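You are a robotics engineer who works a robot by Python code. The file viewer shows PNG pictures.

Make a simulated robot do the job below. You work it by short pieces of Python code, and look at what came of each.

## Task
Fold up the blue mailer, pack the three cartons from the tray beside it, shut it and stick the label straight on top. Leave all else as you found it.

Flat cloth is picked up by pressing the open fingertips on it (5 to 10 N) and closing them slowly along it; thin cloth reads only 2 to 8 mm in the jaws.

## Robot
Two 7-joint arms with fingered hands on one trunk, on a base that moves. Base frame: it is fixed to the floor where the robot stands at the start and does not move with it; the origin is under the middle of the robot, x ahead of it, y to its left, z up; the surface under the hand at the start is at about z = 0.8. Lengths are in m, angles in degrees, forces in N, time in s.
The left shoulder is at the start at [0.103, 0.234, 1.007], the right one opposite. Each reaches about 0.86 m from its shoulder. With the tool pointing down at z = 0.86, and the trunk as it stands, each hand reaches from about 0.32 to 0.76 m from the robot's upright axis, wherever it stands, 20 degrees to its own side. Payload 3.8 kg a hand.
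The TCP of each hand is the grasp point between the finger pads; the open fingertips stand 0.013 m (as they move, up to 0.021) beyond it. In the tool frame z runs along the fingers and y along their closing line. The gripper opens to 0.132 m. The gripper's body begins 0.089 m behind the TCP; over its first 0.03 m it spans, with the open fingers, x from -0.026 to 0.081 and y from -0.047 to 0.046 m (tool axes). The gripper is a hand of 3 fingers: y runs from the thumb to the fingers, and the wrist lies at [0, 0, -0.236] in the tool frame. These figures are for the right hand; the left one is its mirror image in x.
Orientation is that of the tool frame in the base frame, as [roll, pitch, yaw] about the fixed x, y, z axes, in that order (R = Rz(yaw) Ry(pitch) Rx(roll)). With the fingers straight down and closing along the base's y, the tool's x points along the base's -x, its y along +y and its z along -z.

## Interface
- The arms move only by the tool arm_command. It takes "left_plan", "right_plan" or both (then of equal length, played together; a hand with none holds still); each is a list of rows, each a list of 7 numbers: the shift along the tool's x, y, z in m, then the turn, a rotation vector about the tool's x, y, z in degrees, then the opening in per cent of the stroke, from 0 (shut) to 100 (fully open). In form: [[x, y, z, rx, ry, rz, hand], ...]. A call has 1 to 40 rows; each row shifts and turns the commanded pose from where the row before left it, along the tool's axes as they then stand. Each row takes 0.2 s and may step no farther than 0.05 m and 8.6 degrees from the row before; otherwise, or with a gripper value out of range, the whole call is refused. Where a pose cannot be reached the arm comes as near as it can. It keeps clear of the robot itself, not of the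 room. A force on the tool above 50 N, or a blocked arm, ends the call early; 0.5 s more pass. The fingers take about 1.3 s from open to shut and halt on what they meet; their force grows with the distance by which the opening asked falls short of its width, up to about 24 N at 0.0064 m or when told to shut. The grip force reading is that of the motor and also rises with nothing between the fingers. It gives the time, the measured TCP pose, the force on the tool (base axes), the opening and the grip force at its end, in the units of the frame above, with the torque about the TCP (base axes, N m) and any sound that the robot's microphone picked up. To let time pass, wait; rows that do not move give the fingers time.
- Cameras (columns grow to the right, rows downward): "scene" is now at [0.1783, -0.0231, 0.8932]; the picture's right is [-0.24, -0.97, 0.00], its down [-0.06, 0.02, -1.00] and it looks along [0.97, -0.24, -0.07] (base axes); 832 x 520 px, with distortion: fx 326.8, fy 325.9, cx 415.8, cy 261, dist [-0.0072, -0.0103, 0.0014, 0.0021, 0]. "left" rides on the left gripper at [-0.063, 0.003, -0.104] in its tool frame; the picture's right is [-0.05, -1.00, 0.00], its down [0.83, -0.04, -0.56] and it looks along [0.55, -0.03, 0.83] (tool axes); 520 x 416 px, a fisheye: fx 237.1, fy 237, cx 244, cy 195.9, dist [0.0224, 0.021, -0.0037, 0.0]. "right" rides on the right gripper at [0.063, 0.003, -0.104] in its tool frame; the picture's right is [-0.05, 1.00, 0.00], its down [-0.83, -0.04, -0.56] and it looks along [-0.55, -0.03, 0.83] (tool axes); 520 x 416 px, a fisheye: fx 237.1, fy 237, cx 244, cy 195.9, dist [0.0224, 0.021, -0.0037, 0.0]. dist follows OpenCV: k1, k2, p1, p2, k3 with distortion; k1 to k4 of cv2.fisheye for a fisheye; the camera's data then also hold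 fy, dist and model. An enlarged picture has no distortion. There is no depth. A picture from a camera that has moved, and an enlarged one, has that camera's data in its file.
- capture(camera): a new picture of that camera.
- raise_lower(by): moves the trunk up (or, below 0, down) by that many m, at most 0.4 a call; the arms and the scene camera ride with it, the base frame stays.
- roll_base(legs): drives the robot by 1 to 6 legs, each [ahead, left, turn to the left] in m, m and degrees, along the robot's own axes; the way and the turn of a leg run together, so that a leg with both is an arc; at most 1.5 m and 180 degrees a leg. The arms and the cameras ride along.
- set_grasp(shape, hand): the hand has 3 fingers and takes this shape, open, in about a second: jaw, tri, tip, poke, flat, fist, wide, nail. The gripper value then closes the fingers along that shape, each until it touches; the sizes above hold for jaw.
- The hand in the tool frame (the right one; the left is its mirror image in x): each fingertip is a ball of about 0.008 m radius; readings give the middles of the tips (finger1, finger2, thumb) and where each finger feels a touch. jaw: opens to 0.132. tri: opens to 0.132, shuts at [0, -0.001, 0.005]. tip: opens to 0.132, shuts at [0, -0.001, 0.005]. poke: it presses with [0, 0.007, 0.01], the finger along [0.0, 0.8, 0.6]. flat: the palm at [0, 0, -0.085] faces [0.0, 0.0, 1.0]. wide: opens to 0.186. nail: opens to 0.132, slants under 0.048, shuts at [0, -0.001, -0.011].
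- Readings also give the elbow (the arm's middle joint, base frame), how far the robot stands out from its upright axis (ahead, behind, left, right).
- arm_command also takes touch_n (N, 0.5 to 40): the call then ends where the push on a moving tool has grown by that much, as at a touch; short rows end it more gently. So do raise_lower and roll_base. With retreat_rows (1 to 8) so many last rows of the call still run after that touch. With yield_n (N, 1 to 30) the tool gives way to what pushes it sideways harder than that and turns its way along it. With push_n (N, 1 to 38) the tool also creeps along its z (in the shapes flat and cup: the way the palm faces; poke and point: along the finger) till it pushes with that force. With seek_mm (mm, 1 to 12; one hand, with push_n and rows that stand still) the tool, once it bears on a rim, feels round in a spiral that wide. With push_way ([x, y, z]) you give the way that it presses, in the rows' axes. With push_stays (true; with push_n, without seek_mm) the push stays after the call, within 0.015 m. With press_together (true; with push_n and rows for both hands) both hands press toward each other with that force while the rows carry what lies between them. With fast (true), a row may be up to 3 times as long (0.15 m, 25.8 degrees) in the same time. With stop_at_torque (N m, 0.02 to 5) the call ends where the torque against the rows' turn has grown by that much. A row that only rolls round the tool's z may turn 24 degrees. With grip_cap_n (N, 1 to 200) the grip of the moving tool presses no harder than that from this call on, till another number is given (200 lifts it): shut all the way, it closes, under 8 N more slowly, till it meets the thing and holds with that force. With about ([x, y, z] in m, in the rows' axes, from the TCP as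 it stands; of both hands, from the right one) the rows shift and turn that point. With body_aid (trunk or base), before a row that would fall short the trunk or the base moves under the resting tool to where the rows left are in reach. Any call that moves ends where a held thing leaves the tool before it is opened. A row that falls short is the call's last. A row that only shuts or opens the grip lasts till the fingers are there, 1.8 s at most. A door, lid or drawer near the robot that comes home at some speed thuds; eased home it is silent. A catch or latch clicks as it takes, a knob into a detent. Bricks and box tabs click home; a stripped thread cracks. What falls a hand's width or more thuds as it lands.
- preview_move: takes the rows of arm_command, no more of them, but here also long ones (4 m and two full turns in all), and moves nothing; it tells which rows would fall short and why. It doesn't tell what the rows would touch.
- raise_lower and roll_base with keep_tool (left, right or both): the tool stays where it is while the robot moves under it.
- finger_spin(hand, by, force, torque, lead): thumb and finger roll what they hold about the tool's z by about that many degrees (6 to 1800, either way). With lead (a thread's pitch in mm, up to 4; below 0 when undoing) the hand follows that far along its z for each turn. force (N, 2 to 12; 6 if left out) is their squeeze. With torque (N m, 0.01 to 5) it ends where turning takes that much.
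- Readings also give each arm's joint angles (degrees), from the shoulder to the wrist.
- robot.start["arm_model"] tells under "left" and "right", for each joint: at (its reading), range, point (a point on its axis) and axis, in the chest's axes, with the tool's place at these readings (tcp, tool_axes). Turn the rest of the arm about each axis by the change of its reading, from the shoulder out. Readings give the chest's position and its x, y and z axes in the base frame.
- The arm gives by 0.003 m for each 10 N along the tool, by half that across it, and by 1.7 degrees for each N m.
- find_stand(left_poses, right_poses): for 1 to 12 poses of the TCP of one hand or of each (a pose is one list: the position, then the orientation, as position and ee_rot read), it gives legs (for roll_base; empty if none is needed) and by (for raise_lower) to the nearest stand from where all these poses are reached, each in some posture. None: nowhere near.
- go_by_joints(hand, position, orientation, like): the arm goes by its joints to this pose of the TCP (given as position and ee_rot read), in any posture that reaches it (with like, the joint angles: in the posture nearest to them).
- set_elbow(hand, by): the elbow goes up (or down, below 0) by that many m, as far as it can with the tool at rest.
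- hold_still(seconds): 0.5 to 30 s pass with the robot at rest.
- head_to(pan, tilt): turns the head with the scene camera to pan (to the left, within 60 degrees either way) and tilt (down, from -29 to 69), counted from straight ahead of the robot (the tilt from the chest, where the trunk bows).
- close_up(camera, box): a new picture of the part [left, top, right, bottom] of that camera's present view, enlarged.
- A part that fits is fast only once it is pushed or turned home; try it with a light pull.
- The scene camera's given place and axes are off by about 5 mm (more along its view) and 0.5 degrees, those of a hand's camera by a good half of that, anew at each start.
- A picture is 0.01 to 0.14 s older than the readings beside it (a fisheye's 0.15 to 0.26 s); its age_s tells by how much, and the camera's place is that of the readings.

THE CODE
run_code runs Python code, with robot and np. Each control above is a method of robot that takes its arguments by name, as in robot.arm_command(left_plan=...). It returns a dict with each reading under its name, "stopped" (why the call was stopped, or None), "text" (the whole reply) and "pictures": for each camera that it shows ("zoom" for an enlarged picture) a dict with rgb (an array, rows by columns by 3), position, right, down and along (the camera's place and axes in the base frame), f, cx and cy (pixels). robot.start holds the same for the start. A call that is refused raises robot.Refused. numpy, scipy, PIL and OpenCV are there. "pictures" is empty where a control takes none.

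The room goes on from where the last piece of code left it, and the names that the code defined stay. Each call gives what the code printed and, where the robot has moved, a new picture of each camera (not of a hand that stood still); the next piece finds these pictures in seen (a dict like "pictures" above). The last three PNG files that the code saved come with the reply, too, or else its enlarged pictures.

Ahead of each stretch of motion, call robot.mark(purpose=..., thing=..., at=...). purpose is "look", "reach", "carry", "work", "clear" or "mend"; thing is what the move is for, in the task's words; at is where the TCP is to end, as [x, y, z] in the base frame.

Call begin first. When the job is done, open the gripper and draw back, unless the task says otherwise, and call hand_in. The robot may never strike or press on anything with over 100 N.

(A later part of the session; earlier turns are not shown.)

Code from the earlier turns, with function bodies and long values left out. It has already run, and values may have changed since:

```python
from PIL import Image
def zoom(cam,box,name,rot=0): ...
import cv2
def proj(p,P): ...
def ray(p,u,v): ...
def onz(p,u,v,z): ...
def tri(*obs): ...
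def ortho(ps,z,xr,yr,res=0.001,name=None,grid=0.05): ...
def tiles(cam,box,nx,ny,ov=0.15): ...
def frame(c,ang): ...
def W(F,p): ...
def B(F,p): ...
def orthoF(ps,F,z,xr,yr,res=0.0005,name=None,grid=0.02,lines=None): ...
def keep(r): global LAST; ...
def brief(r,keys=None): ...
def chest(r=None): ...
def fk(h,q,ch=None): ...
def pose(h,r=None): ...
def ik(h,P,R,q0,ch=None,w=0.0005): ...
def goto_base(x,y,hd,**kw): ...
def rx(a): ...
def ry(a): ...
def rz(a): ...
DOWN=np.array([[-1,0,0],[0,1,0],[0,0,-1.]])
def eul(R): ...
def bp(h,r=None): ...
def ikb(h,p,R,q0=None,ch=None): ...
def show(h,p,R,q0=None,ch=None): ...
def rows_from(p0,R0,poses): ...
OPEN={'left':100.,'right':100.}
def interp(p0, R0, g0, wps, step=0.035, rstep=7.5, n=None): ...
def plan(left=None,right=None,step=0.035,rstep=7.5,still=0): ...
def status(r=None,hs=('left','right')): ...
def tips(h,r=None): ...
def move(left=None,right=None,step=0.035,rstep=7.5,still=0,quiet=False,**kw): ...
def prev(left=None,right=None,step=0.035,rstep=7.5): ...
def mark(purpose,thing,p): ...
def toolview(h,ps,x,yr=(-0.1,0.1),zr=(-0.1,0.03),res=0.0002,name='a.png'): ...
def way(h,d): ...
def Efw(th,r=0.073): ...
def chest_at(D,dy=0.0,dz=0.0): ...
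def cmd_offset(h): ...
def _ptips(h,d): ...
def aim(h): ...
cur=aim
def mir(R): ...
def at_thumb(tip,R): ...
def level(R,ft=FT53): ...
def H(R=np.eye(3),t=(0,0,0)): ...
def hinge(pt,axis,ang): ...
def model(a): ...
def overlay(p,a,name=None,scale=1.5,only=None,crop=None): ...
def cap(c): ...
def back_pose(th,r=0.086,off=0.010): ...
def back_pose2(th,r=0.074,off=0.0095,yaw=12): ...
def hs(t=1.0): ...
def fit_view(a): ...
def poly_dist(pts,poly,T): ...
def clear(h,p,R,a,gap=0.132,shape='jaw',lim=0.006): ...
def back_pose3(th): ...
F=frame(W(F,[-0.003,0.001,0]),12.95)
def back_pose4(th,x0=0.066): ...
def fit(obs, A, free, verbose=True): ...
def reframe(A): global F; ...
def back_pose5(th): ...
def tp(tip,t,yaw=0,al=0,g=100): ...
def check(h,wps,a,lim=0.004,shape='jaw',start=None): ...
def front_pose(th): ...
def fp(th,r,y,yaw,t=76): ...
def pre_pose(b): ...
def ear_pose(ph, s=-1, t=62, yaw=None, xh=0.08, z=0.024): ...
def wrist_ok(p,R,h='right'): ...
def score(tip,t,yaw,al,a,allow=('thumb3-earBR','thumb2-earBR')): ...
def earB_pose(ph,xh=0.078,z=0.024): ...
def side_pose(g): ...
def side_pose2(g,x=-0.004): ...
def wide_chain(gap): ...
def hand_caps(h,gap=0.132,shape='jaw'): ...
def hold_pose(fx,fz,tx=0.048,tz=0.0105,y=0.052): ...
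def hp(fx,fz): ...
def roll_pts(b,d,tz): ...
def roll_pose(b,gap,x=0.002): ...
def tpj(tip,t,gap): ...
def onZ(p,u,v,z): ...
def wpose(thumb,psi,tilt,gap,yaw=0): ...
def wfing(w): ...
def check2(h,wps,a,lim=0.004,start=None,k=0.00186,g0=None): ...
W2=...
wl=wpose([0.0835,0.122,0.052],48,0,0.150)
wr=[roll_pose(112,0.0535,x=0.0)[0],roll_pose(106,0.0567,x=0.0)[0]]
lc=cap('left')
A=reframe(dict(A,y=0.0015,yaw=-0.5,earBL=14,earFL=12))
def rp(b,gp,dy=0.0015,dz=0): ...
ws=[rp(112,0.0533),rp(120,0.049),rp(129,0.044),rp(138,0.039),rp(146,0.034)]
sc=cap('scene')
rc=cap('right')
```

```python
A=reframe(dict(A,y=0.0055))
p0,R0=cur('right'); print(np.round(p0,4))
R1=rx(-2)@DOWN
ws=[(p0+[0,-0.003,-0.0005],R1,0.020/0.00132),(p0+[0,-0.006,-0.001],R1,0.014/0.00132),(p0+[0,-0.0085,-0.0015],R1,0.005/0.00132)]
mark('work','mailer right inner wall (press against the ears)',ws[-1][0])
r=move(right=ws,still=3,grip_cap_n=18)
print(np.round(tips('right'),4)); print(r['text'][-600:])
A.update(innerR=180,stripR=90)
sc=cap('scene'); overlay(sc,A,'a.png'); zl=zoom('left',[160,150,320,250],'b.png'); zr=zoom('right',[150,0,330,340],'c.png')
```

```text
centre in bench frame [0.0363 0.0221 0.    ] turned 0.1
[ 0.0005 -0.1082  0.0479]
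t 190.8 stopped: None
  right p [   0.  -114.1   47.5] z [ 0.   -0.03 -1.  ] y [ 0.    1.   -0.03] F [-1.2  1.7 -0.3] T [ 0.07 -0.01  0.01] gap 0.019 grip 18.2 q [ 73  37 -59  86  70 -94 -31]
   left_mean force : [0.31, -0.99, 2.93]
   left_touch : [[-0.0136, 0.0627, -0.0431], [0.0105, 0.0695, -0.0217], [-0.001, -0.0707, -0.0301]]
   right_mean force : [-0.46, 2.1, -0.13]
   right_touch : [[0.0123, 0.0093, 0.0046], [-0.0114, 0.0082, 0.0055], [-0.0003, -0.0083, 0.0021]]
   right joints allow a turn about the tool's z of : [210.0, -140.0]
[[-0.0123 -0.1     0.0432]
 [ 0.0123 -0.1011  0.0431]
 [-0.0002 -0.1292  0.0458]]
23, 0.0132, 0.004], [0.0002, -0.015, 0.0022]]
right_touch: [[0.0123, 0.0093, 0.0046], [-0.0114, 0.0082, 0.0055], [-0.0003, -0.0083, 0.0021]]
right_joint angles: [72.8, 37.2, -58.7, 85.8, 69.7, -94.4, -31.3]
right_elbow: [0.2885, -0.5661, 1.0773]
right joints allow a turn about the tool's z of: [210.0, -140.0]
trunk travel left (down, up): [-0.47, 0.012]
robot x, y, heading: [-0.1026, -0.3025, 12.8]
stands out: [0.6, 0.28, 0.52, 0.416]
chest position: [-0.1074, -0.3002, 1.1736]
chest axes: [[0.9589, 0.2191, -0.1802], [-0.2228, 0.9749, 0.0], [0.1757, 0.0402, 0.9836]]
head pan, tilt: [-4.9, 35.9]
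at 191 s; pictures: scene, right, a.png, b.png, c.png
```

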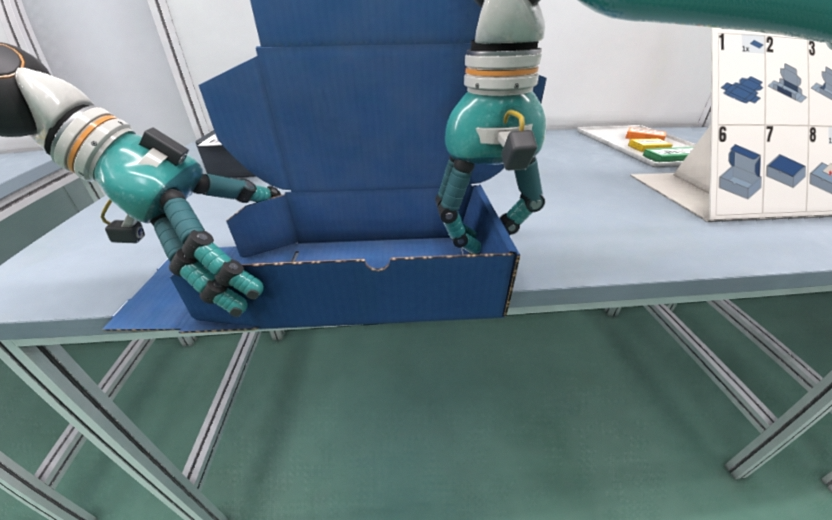

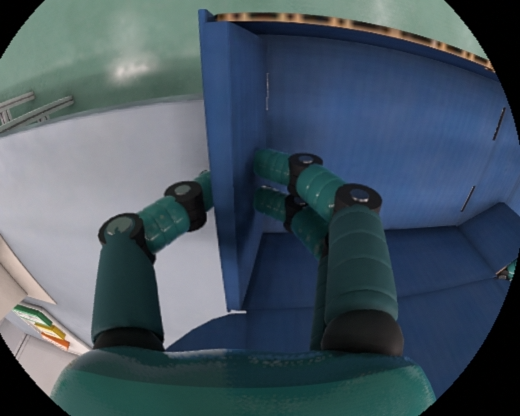

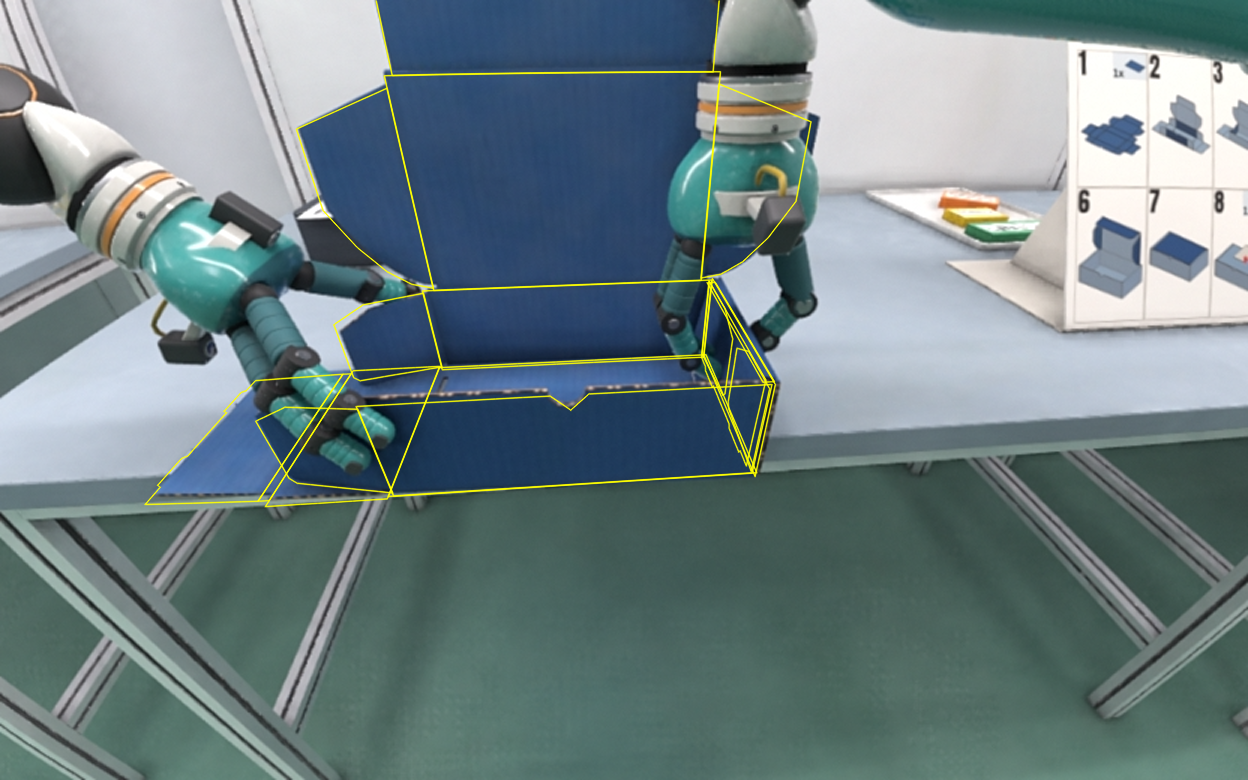

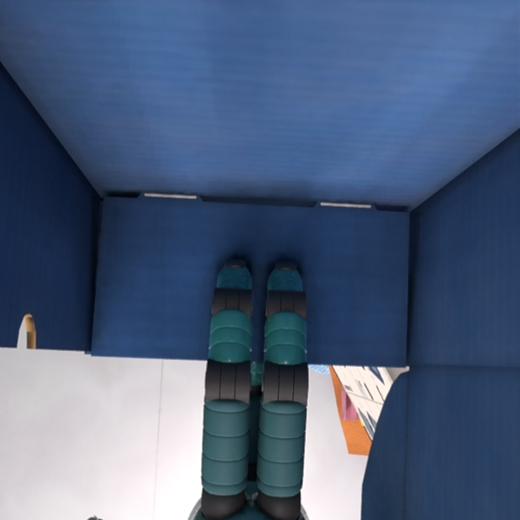

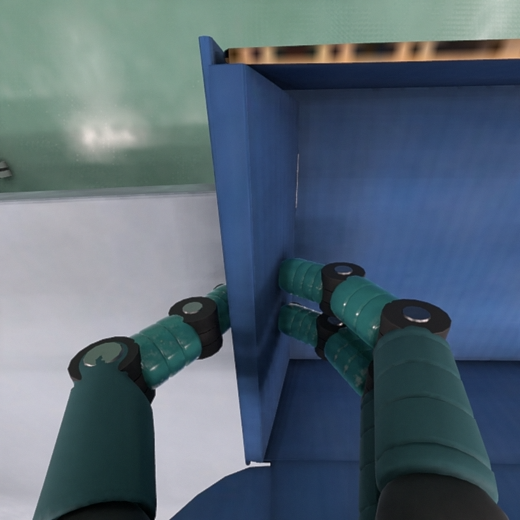

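```python
p0,R0=cur('right'); print(np.round(p0,4))
R1=rx(0)@DOWN
ws=[(p0+[0,0.001,0],R0,0.023/0.00132),(p0+[0,0.002,-0.010],R1,0.023/0.00132),(p0+[0,0.003,-0.020],R1,0.023/0.00132),(p0+[0,0.001,-0.020],rx(2)@DOWN,0.014/0.00132),(p0+[0,-0.001,-0.020],rx(2)@DOWN,0)]
mark('work','mailer right inner wall (press against the ears)',ws[-1][0])
r=move(right=ws,still=3,grip_cap_n=200)
print(np.round(tips('right'),4)); print([l for l in r['text'].split('\n') if 'ound' in l or 'click' in l])
sc=cap('scene'); overlay(sc,A,'a.png'); zl=zoom('left',[160,150,320,250],'b.png'); zr=zoom('right',[150,0,330,340],'c.png')
```

```text
[ 0.0002 -0.1163  0.0468]
t 192.6 stopped: None
  right p [   1.3 -117.8   26.9] z [ 0.    0.03 -1.  ] y [0.   1.   0.03] F [-0.1 -1.6  0.2] T [-0.    0.04 -0.03] gap 0.0138 grip 23.8 q [ 69  38 -58  86  70 -90 -34]
   left_mean force : [-0.55, 1.34, 2.11]
   left_touch : [[-0.0119, 0.0613, -0.0432], [0.0109, 0.0712, -0.0209], [-0.0007, -0.0698, -0.0309]]
   right_mean force : [0.26, -1.35, 0.08]
   right_touch : [[0.0116, 0.0053, 0.0038], [-0.0109, 0.0039, 0.003], [-0.0003, -0.0048, 0.0015]]
   right joints allow a turn about the tool's z of : [220.0, -140.0]
[[-0.0107 -0.1077  0.0244]
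 [ 0.0131 -0.107   0.0249]
 [ 0.001  -0.1291  0.0258]]
[]
at 193 s; pictures: scene, right, a.png, b.png, c.png
```

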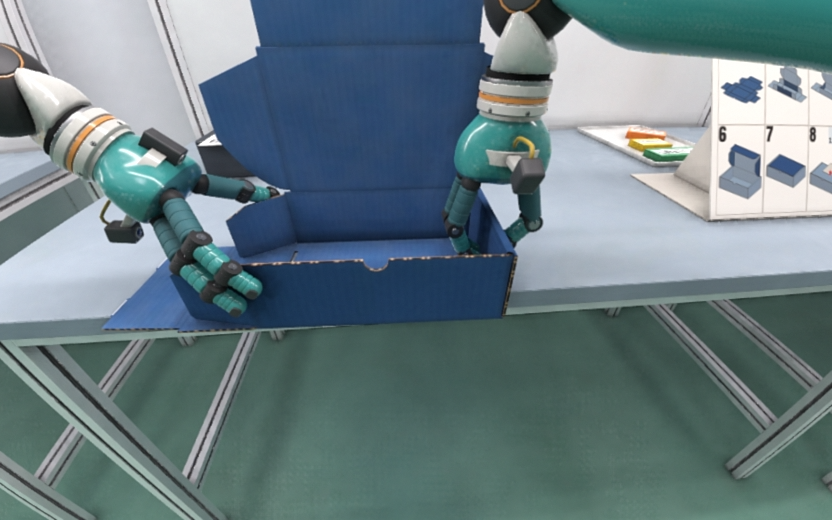

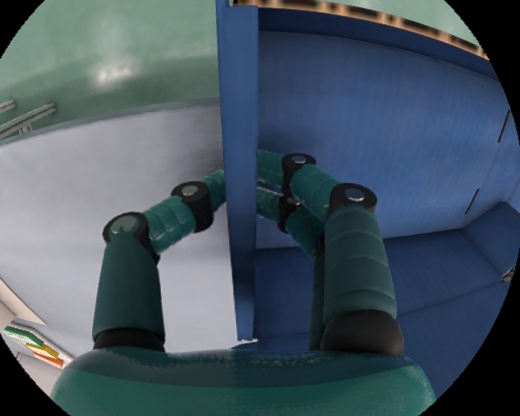

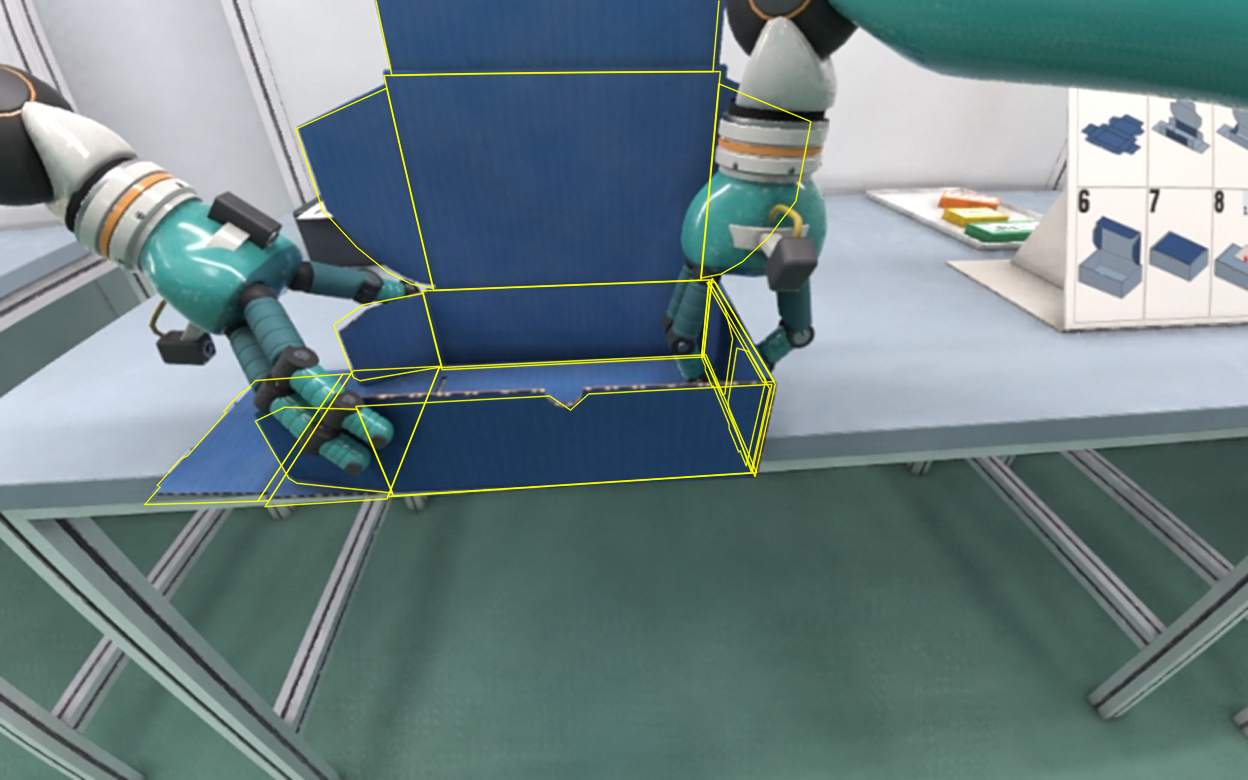

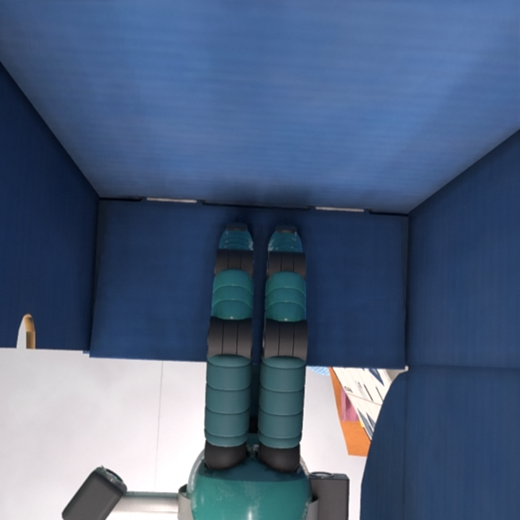

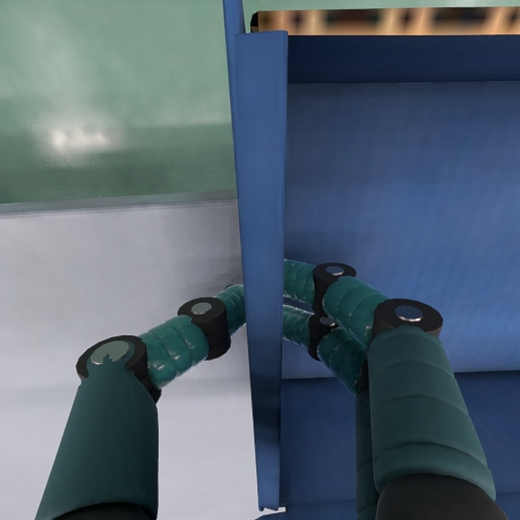

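```python
p0,R0=cur('right'); print(np.round(p0,4))
ws=[(p0+[0,0,-0.002],rx(-1)@DOWN,0),(p0+[0,0,-0.004],rx(-4)@DOWN,0),(p0+[0,0,-0.006],rx(-7)@DOWN,0)]
mark('work','mailer right inner wall (press the tabs home)',ws[-1][0])
r=move(right=ws,still=3)
print(np.round(tips('right'),4)); print(r['text'][:400]); print([k for k in r])
zl=zoom('left',[190,165,290,215],'b.png'); zr=zoom('right',[150,0,330,340],'c.png')
```

```text
[ 0.0005 -0.1176  0.0263]
t 194.1 stopped: None
  right p [   0.9 -116.5   25.2] z [ 0.   -0.12 -0.99] y [-0.    0.99 -0.12] F [-1.2  0.1 10. ] T [0.07 0.01 0.  ] gap 0.012 grip 24.1 q [ 73  34 -62  82  66 -96 -31]
   left_mean force : [0.17, 1.41, 2.38]
   left_touch : [[-0.0124, 0.0605, -0.0432], [0.0102, 0.0692, -0.0201], [0.0005, -0.0706, -0.0301]]
   right_mean force : [-1.28, -0.88, 9.9]
   right_touch : [[0.0121, 0.0036, 0.0033], [-0.0109, 0.0032, 0.0041], [0.0005, -0.0061, 0.0018]]
   right joints allow a turn about the tool's z of : [220.0, -140.0]
[[-0.011  -0.1079  0.021 ]
 [ 0.0127 -0.1081  0.021 ]
 [ 0.001  -0.1287  0.0251]]
time: 194.1
left_position: [0.3582, -0.0712, 0.8517]
left_ee_rot: [180.0, -47.8, -76.7]
left_contact_force: [-0.1, 1.7, 2.3]
left_mean force: [0.17, 1.41, 2.38]
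left_torque: [0.03, 0.02, -0.01]
left_finger_gap: 0.1597
left_grasp_force: 5.1
left_shape: wide
left_fingertips: [[-0.0116, 0.0841, -0.0007], [0.0118, 0.0808, -0.0005], [0.0, -0.0903, -0.0053]]
left_touch: [[-0.0124, 0.0605, -0.0432], [0.0
['stopped', 'text', 'time', 'left_position', 'left_ee_rot', 'left_contact_force', 'left_mean force', 'left_torque', 'left_finger_gap', 'left_grasp_force', 'left_shape', 'left_fingertips', 'left_touch', 'left_joint angles', 'left_elbow', 'right_position', 'right_ee_rot', 'right_contact_force', 'right_mean force', 'right_torque', 'right_finger_gap', 'right_grasp_force', 'right_shape', 'right_fingertips', 'right_touch', 'right_joint angles', 'right_elbow', "right joints allow a turn about the tool's z of", 'trunk travel left (down, up)', 'robot x, y, heading', 'stands out', 'chest position', 'chest axes', 'head pan, tilt', 'pictures']
at 194 s; pictures: scene, right, b.png, c.png
```

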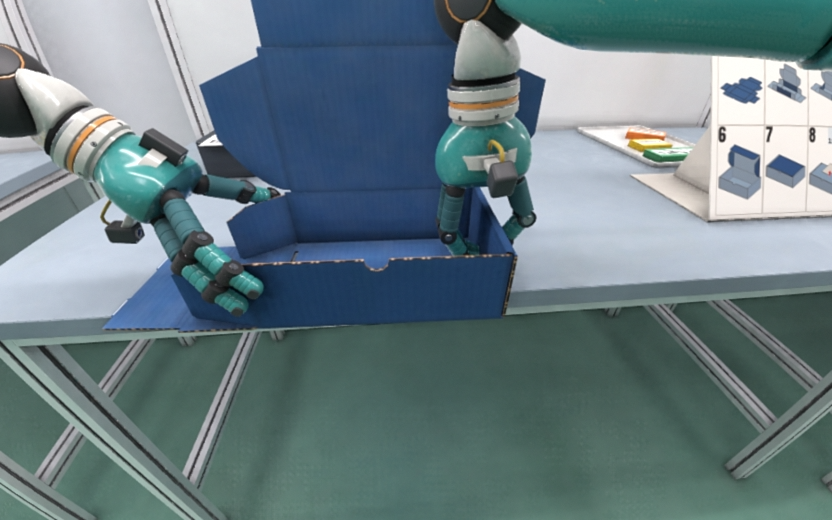

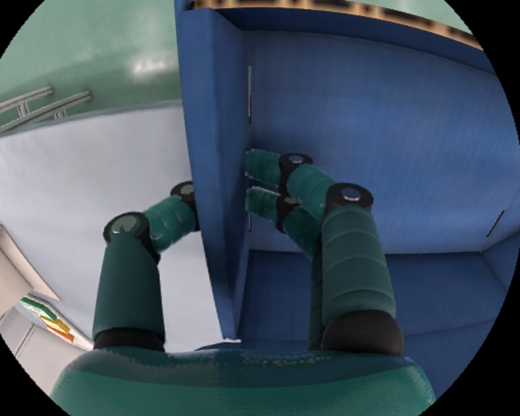

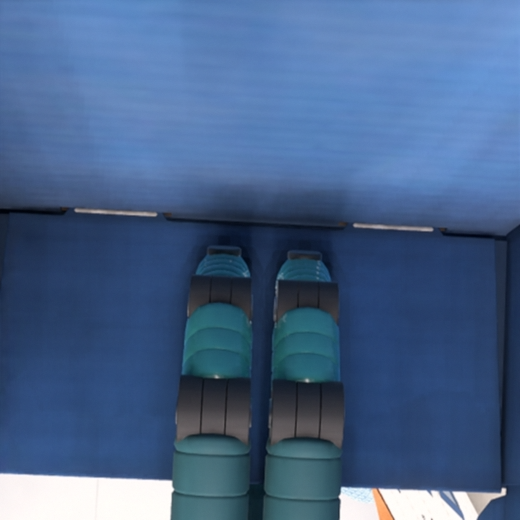

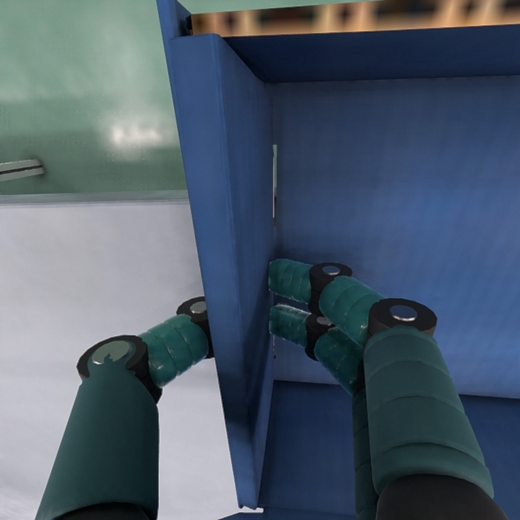

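```python
z1=zoom('right',[225,50,275,130],'a.png'); z2=zoom('left',[200,172,240,192],'b.png'); z3=zoom('scene',[490,235,535,275],'c.png')
```

```text
at 194 s; pictures: a.png, b.png, c.png
```

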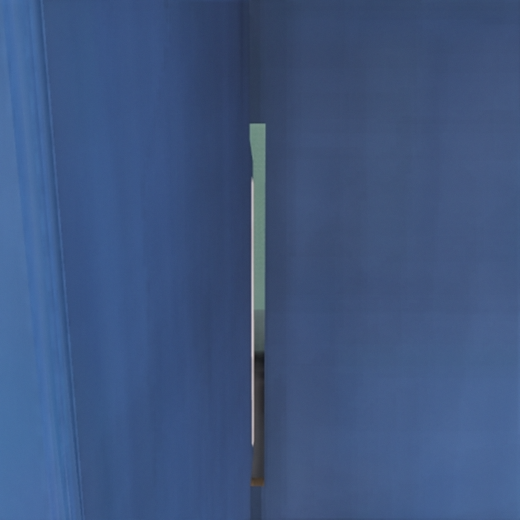

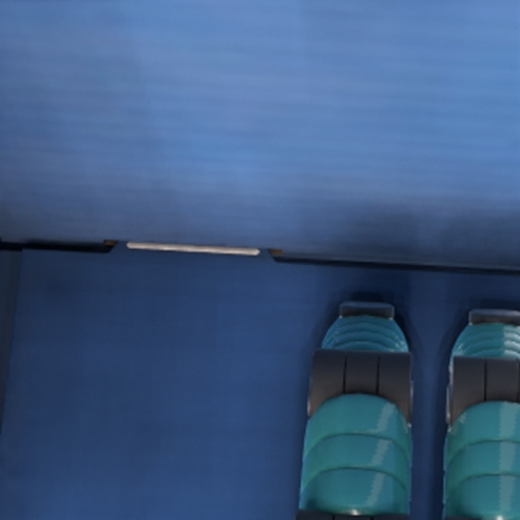

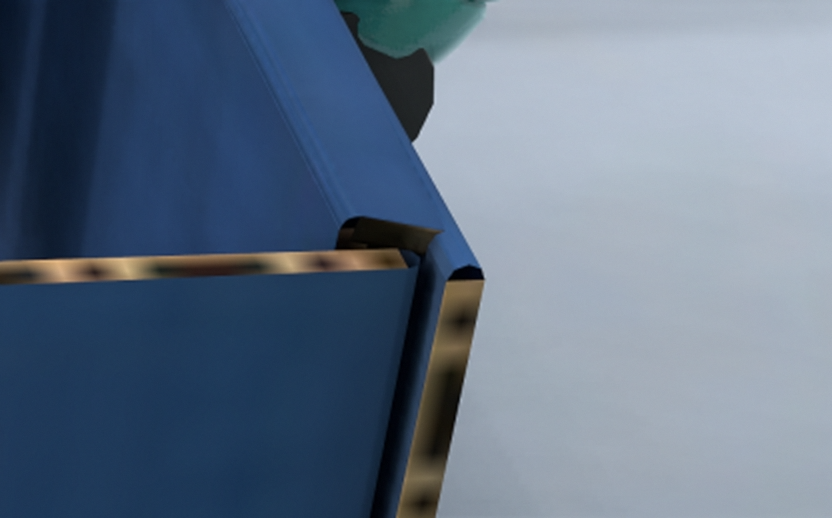

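```python
def seg_pts(h,p,R,gap,shape='jaw'):
    out=[]
    caps=hand_caps(h,gap,shape)
    s=-1 if h=='left' else 1
    caps=caps+[('box',np.array([-s*0.040,0,-0.095]),np.array([-s*0.040,0,-0.135]),0.014),('cam2',np.array([s*0.067,-0.008,-0.108]),np.array([s*0.067,0.012,-0.108]),0.02),('body',np.array([0,0,-0.125]),np.array([0,0,-0.135]),0.042)]
    for n,a,b,rad in caps: out.append((n,np.asarray(p)+np.linspace(a,b,10)@R.T,rad))
    return out
def hh(pl,Rl,gl,pr,Rr,gr,lim=0.02):
    o={}
    for n,P,ra in seg_pts('left',pl,Rl,gl):
        for m,Q,rb in seg_pts('right',pr,Rr,gr):
            d=np.linalg.norm(P[:,None]-Q[None],axis=2).min()-ra-rb
            if d<lim: o[n+'|'+m]=min(o.get(n+'|'+m,9),d)
    return {k:round(v*1000) for k,v in sorted(o.items(),key=lambda kv:kv[1])[:6]}
A.update(front=90,back=89,stripR=76,innerR=180,earBL=8,earFL=8,x=0.002,yaw=-0.7,y=0.0)
overlay(cap('scene'),A,'a.png')
pr,Rr=bp('right')
for psi in (55,65,72):
  for gap in (0.186,0.15):
    w=wpose([0.058,-0.119,0.088],psi,4,gap)
    print(psi,gap,np.round(w[0],3),wfing(w),clear('left',w[0],w[1],A,gap,lim=0.012))
    for t,dx in ((-7,0),(8,0),(20,0)): print('     ',t,hh(w[0],w[1],gap,pr+[dx,0,0],rx(t)@DOWN,0.01))
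```

```text
55 0.186 [-0.044 -0.125  0.084] [array([-0.145, -0.101,  0.086]), array([-0.145, -0.114,  0.106])] {'thumb3-earBR': 6, 'thumb3-flapR': 9, 'thumb3-sideR': 3, 'thumb3-stripR': 1, 'thumb3-innerR': 2}
      -7 {'thumb1|palm': -17, 'thumb1|body': -9, 'thumb1|fing1': -7, 'box|wrist': -6, 'box|body': -6, 'thumb2|box': -5}
      8 {'thumb1|fing1': 3, 'thumb2|fing1': 5, 'thumb1|palm': 8, 'thumb2|box': 12, 'thumb3|box': 12, 'thumb2|palm': 13}
      20 {'thumb1|fing1': 12, 'thumb2|fing1': 12, 'thumb3|fing1': 19}
55 0.15 [-0.025 -0.115  0.091] [array([-0.109, -0.103,  0.085]), array([-0.109, -0.116,  0.105])] {'thumb3-earBR': 6, 'thumb3-flapR': 9, 'thumb3-sideR': 3, 'thumb3-stripR': 1, 'thumb3-innerR': 2}
      -7 {'box|wrist': -12, 'fing1|cam2': -9, 'box|body': -7, 'fing2|cam2': -6, 'thumb1|palm': -5, 'thumb2|box': -4}
      8 {'fing2|cam2': 13, 'thumb3|box': 13, 'thumb2|box': 13, 'fing1|cam2': 13, 'thumb1|fing1': 14, 'thumb2|fing1': 15}
      20 {}
65 0.186 [-0.044 -0.126  0.085] [array([-0.145, -0.101,  0.083]), array([-0.145, -0.111,  0.105])] {'thumb2-stripR': 12, 'thumb2-innerR': 12, 'thumb3-earBR': 6, 'thumb3-flapR': 9, 'thumb3-sideR': 3, 'thumb3-stripR': 1, 'thumb3-innerR': 2}
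      -7 {'thumb1|fing1': -10, 'thumb1|palm': -8, 'thumb2|box': 0, 'thumb1|body': 1, 'box|body': 2, 'thumb3|box': 3}
      8 {'thumb1|fing1': 4, 'thumb2|fing1': 5, 'thumb3|box': 14, 'thumb2|box': 14, 'thumb1|palm': 16, 'thumb2|palm': 19}
      20 {'thumb1|fing1': 12, 'thumb2|fing1': 12, 'thumb3|fing1': 19}
65 0.15 [-0.025 -0.114  0.09 ] [array([-0.109, -0.103,  0.082]), array([-0.109, -0.114,  0.104])] {'thumb3-earBR': 6, 'thumb3-flapR': 9, 'thumb3-sideR': 3, 'thumb3-stripR': 1, 'thumb3-innerR': 2}
      -7 {'fing1|cam2': -3, 'fing2|cam2': -1, 'thumb2|box': 2, 'thumb1|palm': 3, 'box|body': 3, 'box|wrist': 3}
      8 {'thumb3|box': 14, 'thumb1|fing1': 15, 'thumb2|fing1': 15, 'thumb2|box': 16, 'fing2|cam2': 18, 'fing3|cam2': 19}
      20 {}
72 0.186 [-0.044 -0.126  0.086] [array([-0.145, -0.102,  0.081]), array([-0.145, -0.109,  0.104])] {'thumb2-stripR': 11, 'thumb2-innerR': 11, 'thumb3-earBR': 6, 'thumb3-flapR': 9, 'thumb3-sideR': 3, 'thumb3-stripR': 1, 'thumb3-innerR': 2}
      -7 {'thumb1|fing1': -9, 'thumb1|palm': -1, 'thumb2|box': 3, 'thumb2|fing1': 4, 'thumb3|box': 5, 'thumb1|body': 7}
      8 {'thumb1|fing1': 4, 'thumb2|fing1': 5, 'thumb3|box': 14, 'thumb2|box': 16, 'thumb3|fing1': 20}
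      20 {'thumb1|fing1': 12, 'thumb2|fing1': 12, 'thumb3|fing1': 19, 'thumb1|fing2': 20}
72 0.15 [-0.025 -0.114  0.09 ] [array([-0.109, -0.104,  0.08 ]), array([-0.109, -0.112,  0.103])] {'fing1-front': 11, 'fing2-front': 12, 'thumb2-innerR': 12, 'thumb3-earBR': 6, 'thumb3-flapR': 9, 'thumb3-sideR': 3, 'thumb3-stripR': 1, 'thumb3-innerR': 2}
      -7 {'fing1|cam2': 2, 'fing2|cam2': 3, 'thumb2|box': 5, 'thumb1|fing1': 5, 'thumb3|box': 6, 'thumb1|palm': 8}
      8 {'thumb1|fing1': 15, 'thumb3|box': 15, 'thumb2|fing1': 15, 'thumb2|box': 18}
      20 {}
at 194 s; pictures: a.png
```

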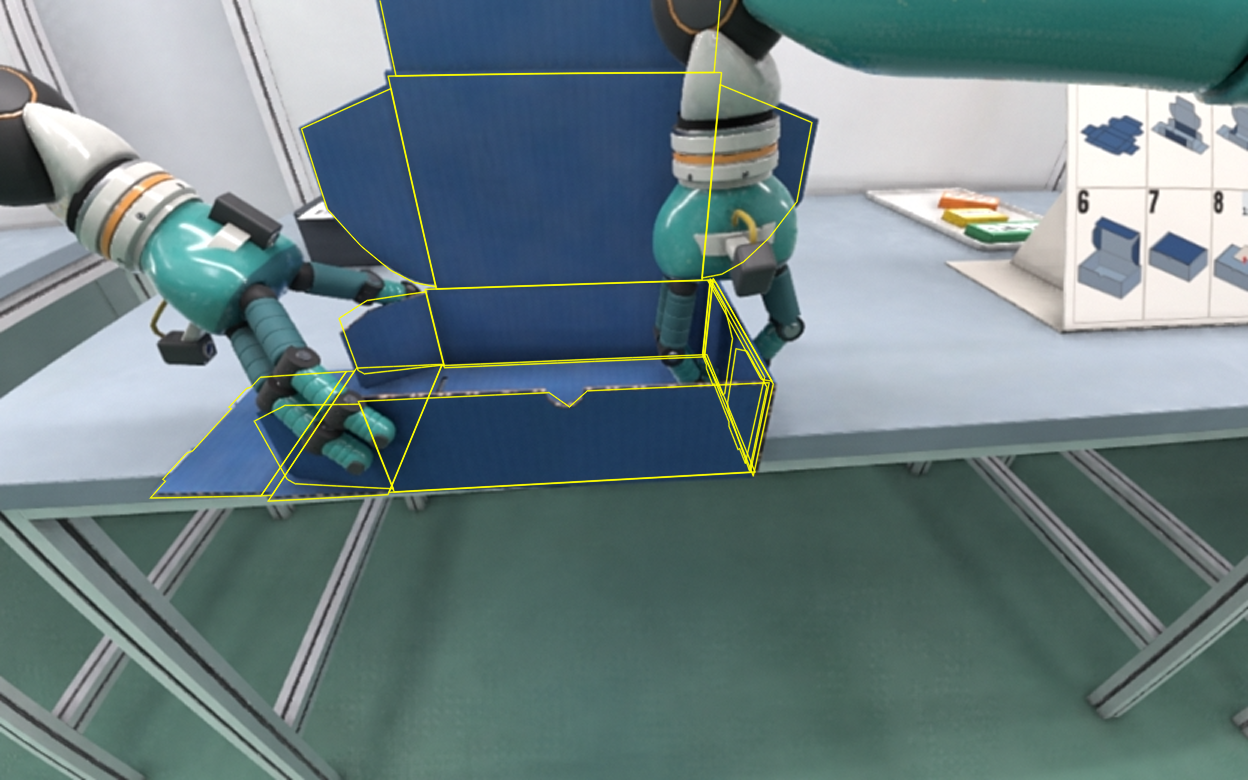

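```python
A=reframe(dict(A,y=-0.001,yaw=-0.5))
pr,Rr=cur('right'); prm=bp('right')[0]; print(np.round(pr,4),np.round(prm,4))
WL=[wpose([0.101,0.140,0.066],48,0,0.186),wpose([0.098,0.170,0.092],48,2,0.186),wpose([0.058,0.160,0.108],50,4,0.170),wpose([0.052,0.03,0.112],58,4,0.15),wpose([0.055,-0.105,0.106],65,4,0.15),wpose([0.056,-0.115,0.096],65,4,0.15)]
check2('left',WL,A,lim=0.005)
wr=[(pr+[0,-0.0005,0.002],rx(9)@DOWN,0)]
print(hh(WL[-1][0],WL[-1][1],0.15,prm,wr[0][1],0.01))
prev(left=WL)
P=plan(WL,None); import itertools
ps=interp(*cur('left'),OPEN['left'],WL,0.012,4)
print(min(min((P_[:,2]-rad).min() for n,P_,rad in seg_pts('left',w[0],w[1],0.15) if n=='cam2') for w in ps))
print([ (np.round([P_.mean(0) for n,P_,rad in seg_pts('left',w[0],w[1],0.15) if n=='cam2'][0],3)) for w in WL])
```

```text
centre in bench frame [0.0383 0.0211 0.    ] turned -0.4
[-0.0007 -0.1165  0.0207] [-1.000e-04 -1.155e-01  2.520e-02]
   0 [-0.002  0.123  0.054] {'fing2-earFL': -4, 'fing1-earFL': -3, 'thumb1-earBL': 5, 'thumb2-earBL': -5, 'thumb3-earBL': -2}
   1 [-0.001  0.129  0.056] {'fing2-earFL': 5}
   8 [-0.028  0.16   0.102] {'thumb3-flapL': 5}
{'thumb3|box': 10, 'thumb2|box': 16, 'thumb2|fing1': 17, 'thumb1|fing1': 18, 'fing2|cam2': 19, 'fing3|cam2': 19}
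14 rows; every row is in reach
left fingertips at the last pose, as now bent (base frame): [[0.3, -0.305, 0.89], [0.306, -0.315, 0.912], [0.473, -0.278, 0.898]]
0.05679463412345888
[array([-0.003,  0.254,  0.079]), array([-0.002,  0.287,  0.107]), array([-0.03 ,  0.285,  0.125]), array([-0.026,  0.162,  0.115]), array([-0.023,  0.026,  0.093]), array([-0.022,  0.016,  0.083])]
at 194 s; pictures: scene
```

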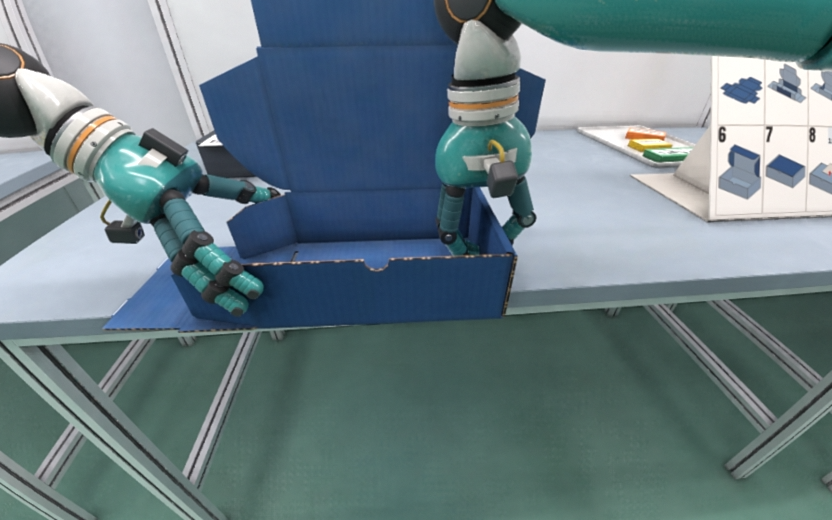

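```python
WL[1]=wpose([0.098,0.174,0.092],48,2,0.186); WL[2]=wpose([0.058,0.168,0.103],50,4,0.170)
mark('reach','mailer right inner wall (press its top)',WL[-1][0])
r=move(left=WL,right=wr,step=0.035,still=1)
print(np.round(tips('left'),4)); print(np.round(tips('right'),4))
zs=zoom('scene',[420,150,560,330],'a.png'); lc=cap('left'); overlay(lc,A,'b.png',2); zr=zoom('right',[150,180,330,340],'c.png')
```

```text
t 197.2 stopped: None
  left p [ -25.3 -110.9   97.8] z [-0.07 -0.9  -0.42] y [-1.    0.07  0.03] F [ 0.5  1.4 -0.5] T [ 0.   -0.03  0.  ] gap 0.1518 grip 0.0 q [ 58  27 -46  80 -75  53  30]
  right p [   0.4 -118.    25.5] z [ 0.01  0.16 -0.99] y [-0.01  0.99  0.16] F [-0.6 -2.1  6.4] T [-0.02 -0.02 -0.01] gap 0.0109 grip 23.6 q [ 66  41 -54  87  72 -85 -37]
   right_touch : [[0.0121, 0.0053, 0.003], [-0.0107, 0.0042, 0.003], [-0.0001, -0.005, 0.0034]]
   left joints allow a turn about the tool's z of : [200.0, -220.0]
   right joints allow a turn about the tool's z of : [230.0, -130.0]
[[-0.1076 -0.1     0.0896]
 [-0.1076 -0.1108  0.111 ]
 [ 0.0579 -0.1159  0.0967]]
[[-0.0115 -0.1072  0.0229]
 [ 0.013  -0.1075  0.0232]
 [ 0.0002 -0.1275  0.021 ]]
at 197 s; pictures: scene, right, left, a.png, b.png, c.png
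```

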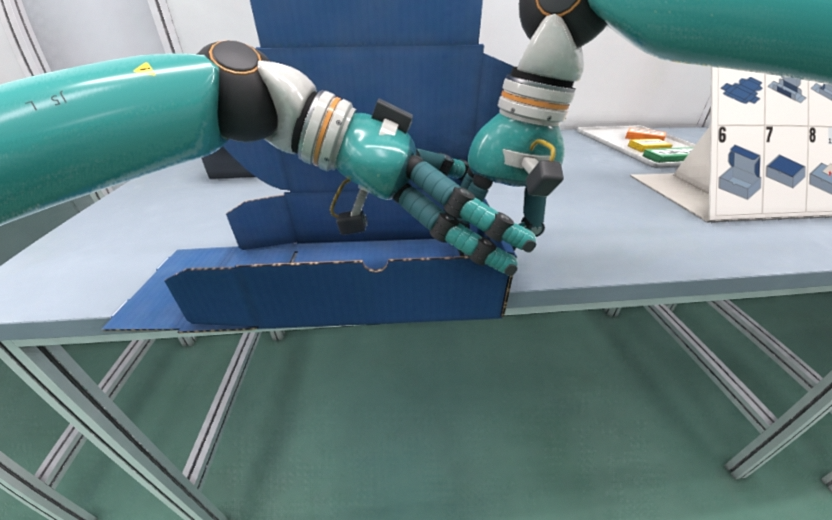

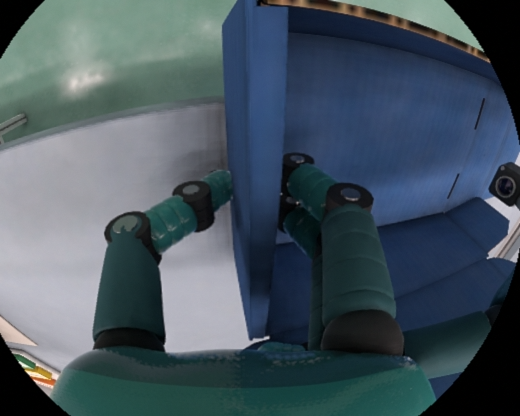

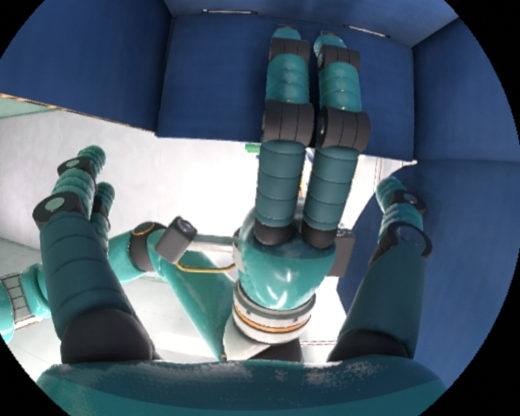

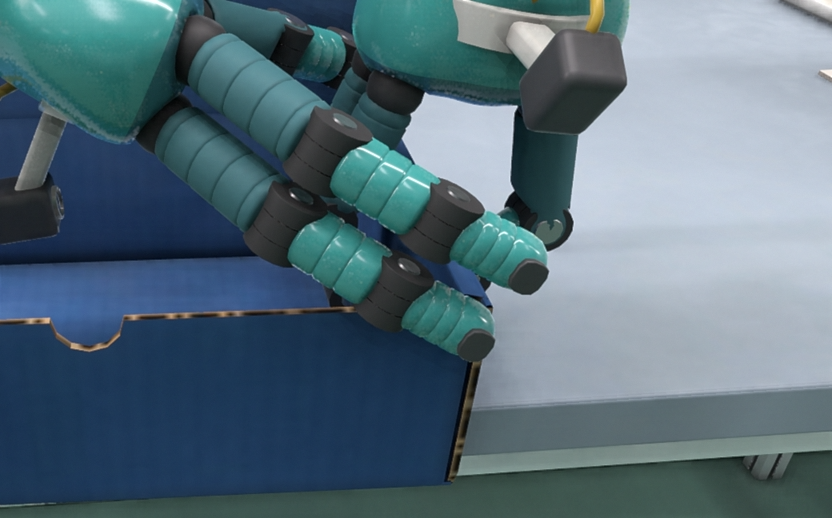

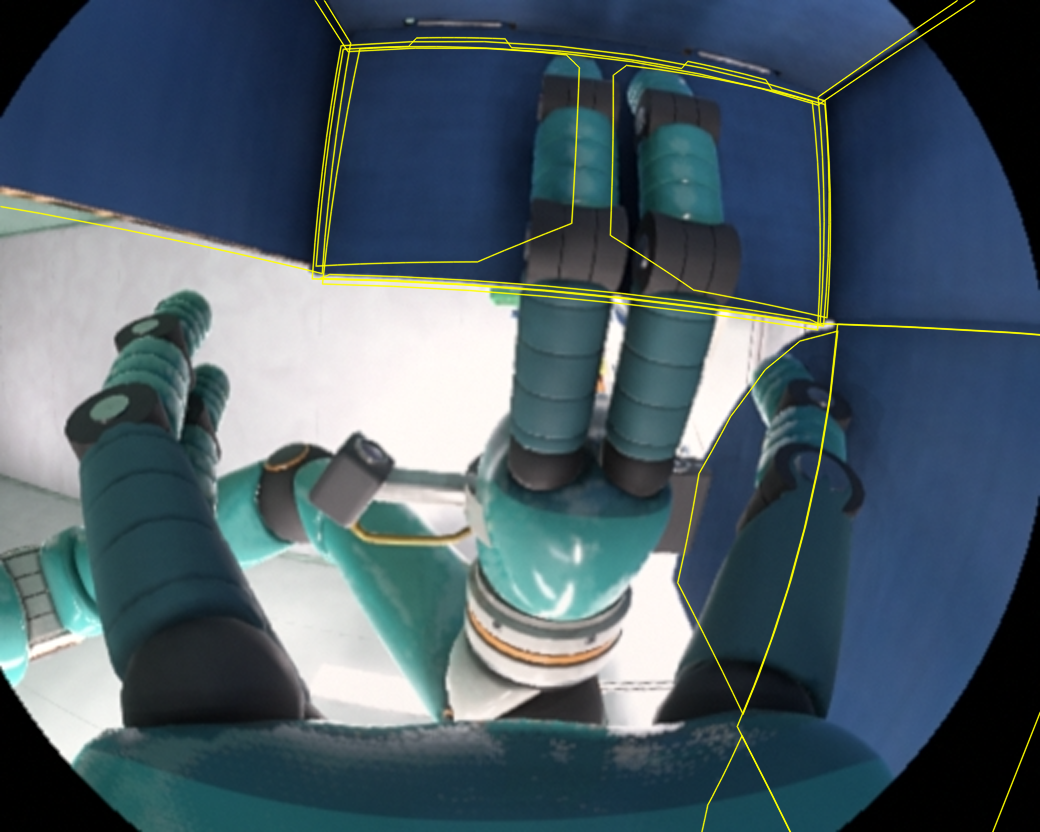

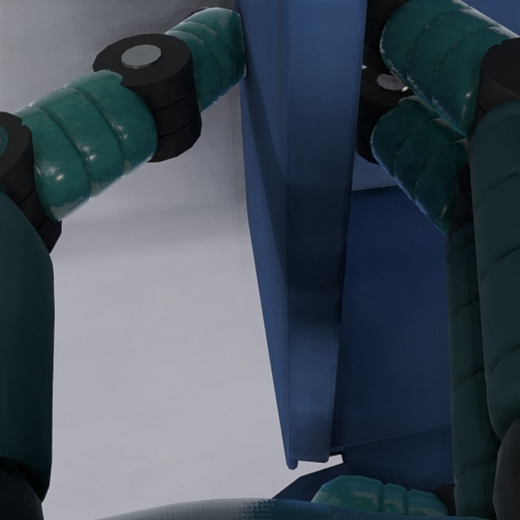

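```python
zr=zoom('right',[220,310,310,370],'c.png')
im=overlay(zr,A,None,1,only=('stripR','sideR','back'))
tl=tips('left')[2]
for d in ([0,0,0],[0,-0.008,0],[-0.008,0,0],[0,0,-0.008]):
    uv=proj(zr,W(F,tl+d)); print(np.round(uv)); cv2.circle(im,tuple(int(v) for v in uv),4,(255,0,0),-1)
Image.fromarray(im).save('c.png')
```

```text
[315. 384.]
[224. 404.]
[319. 348.]
[290. 278.]
at 197 s; pictures: c.png
```

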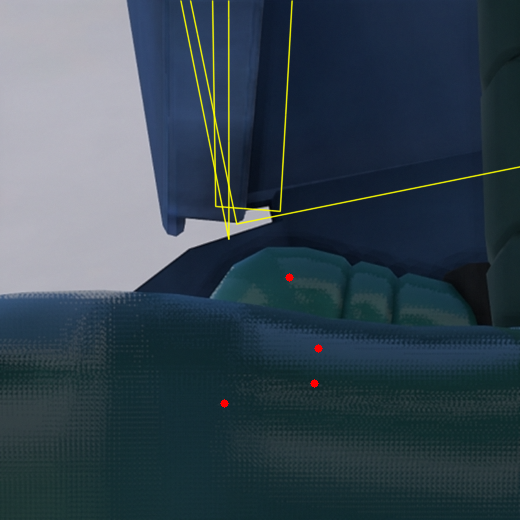

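```python
r=move(right=[(None,None,0)],still=0,grip_cap_n=12,quiet=True)
p0,R0=cur('left')
mark('work','mailer right inner wall (press its top down)',p0+[0,0,-0.010])
r=move(left=[(p0+[0,0.0005,-0.007],R0,None)],step=0.004,still=5,push_n=18,push_stays=True,push_way=way('left',[0,0,-1]))
status(hs=('right',)); print(np.round(tips('left'),4))
z2=zoom('left',[190,0,400,60],'b.png'); zr=zoom('right',[200,0,300,60],'c.png')
```

```text
t 199.8 stopped: None
  left p [ -26.1 -110.8   83. ] z [-0.05 -0.91 -0.41] y [-1.    0.06 -0.03] F [-4.8  1.4 17.7] T [-0.09 -1.5   0.07] gap 0.1511 grip 0.0 q [ 56  26 -46  79 -76  51  25]
   left_mean force : [-4.28, 0.41, 15.67]
   left_still pressing with : 18
   left_touch : [None, None, [-0.0054, -0.0879, 0.0028]]
   right_mean force : [2.01, -1.6, 6.52]
   right_touch : [[0.0117, 0.0046, 0.0029], [-0.0113, 0.0046, 0.0025], [0.0003, -0.0056, 0.0035]]
   left joints allow a turn about the tool's z of : [200.0, -220.0]
   heard : click, click
t 199.8 stopped: None
  right p [   0.3 -118.1   25. ] z [ 0.    0.16 -0.99] y [-0.    0.99  0.16] F [ 1.3 -2.   7.2] T [-0.05  0.02  0.03] gap 0.012 grip 12.0 q [ 66  40 -54  86  72 -85 -37]
   left_mean force : [-4.28, 0.41, 15.67]
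   left_still pressing with : 18
   left_touch : [None, None, [-0.0054, -0.0879, 0.0028]]
   right_mean force : [2.01, -1.6, 6.52]
   right_touch : [[0.0117, 0.0046, 0.0029], [-0.0113, 0.0046, 0.0025], [0.0003, -0.0056, 0.0035]]
   left joints allow a turn about the tool's z of : [200.0, -220.0]
   heard : click, click
[[-0.1079 -0.1006  0.0702]
 [-0.109  -0.111   0.0917]
 [ 0.0578 -0.1152  0.0852]]
at 200 s; pictures: scene, left, b.png, c.png
```

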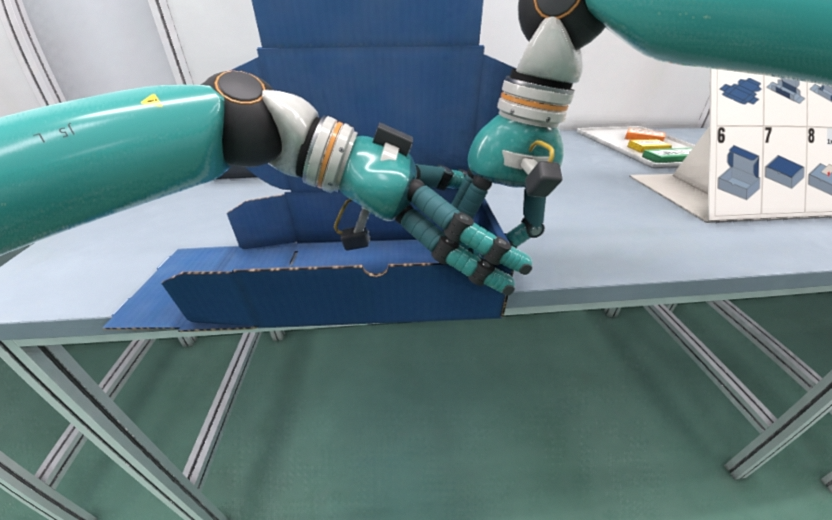

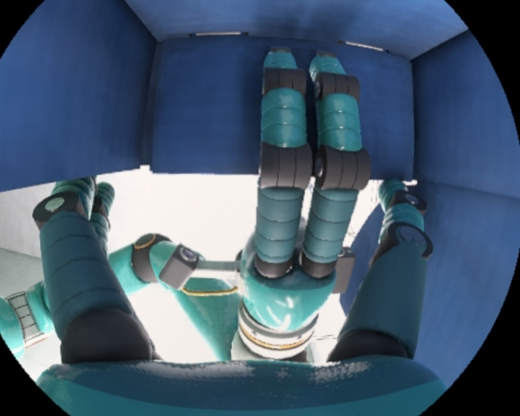

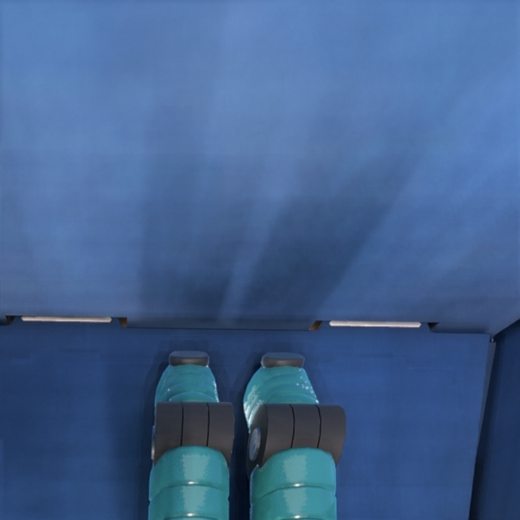

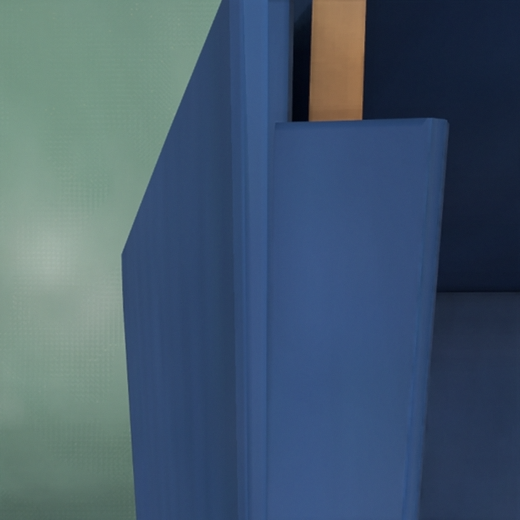

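```python
A.update(stripR=90,innerR=180,sideR=90)
z2=zoom('scene',[80,180,330,360],'a.png'); z3=zoom('scene',[220,180,420,340],'b.png'); z4=zoom('scene',[180,20,330,120],'c.png')
```

```text
at 200 s; pictures: a.png, b.png, c.png
```

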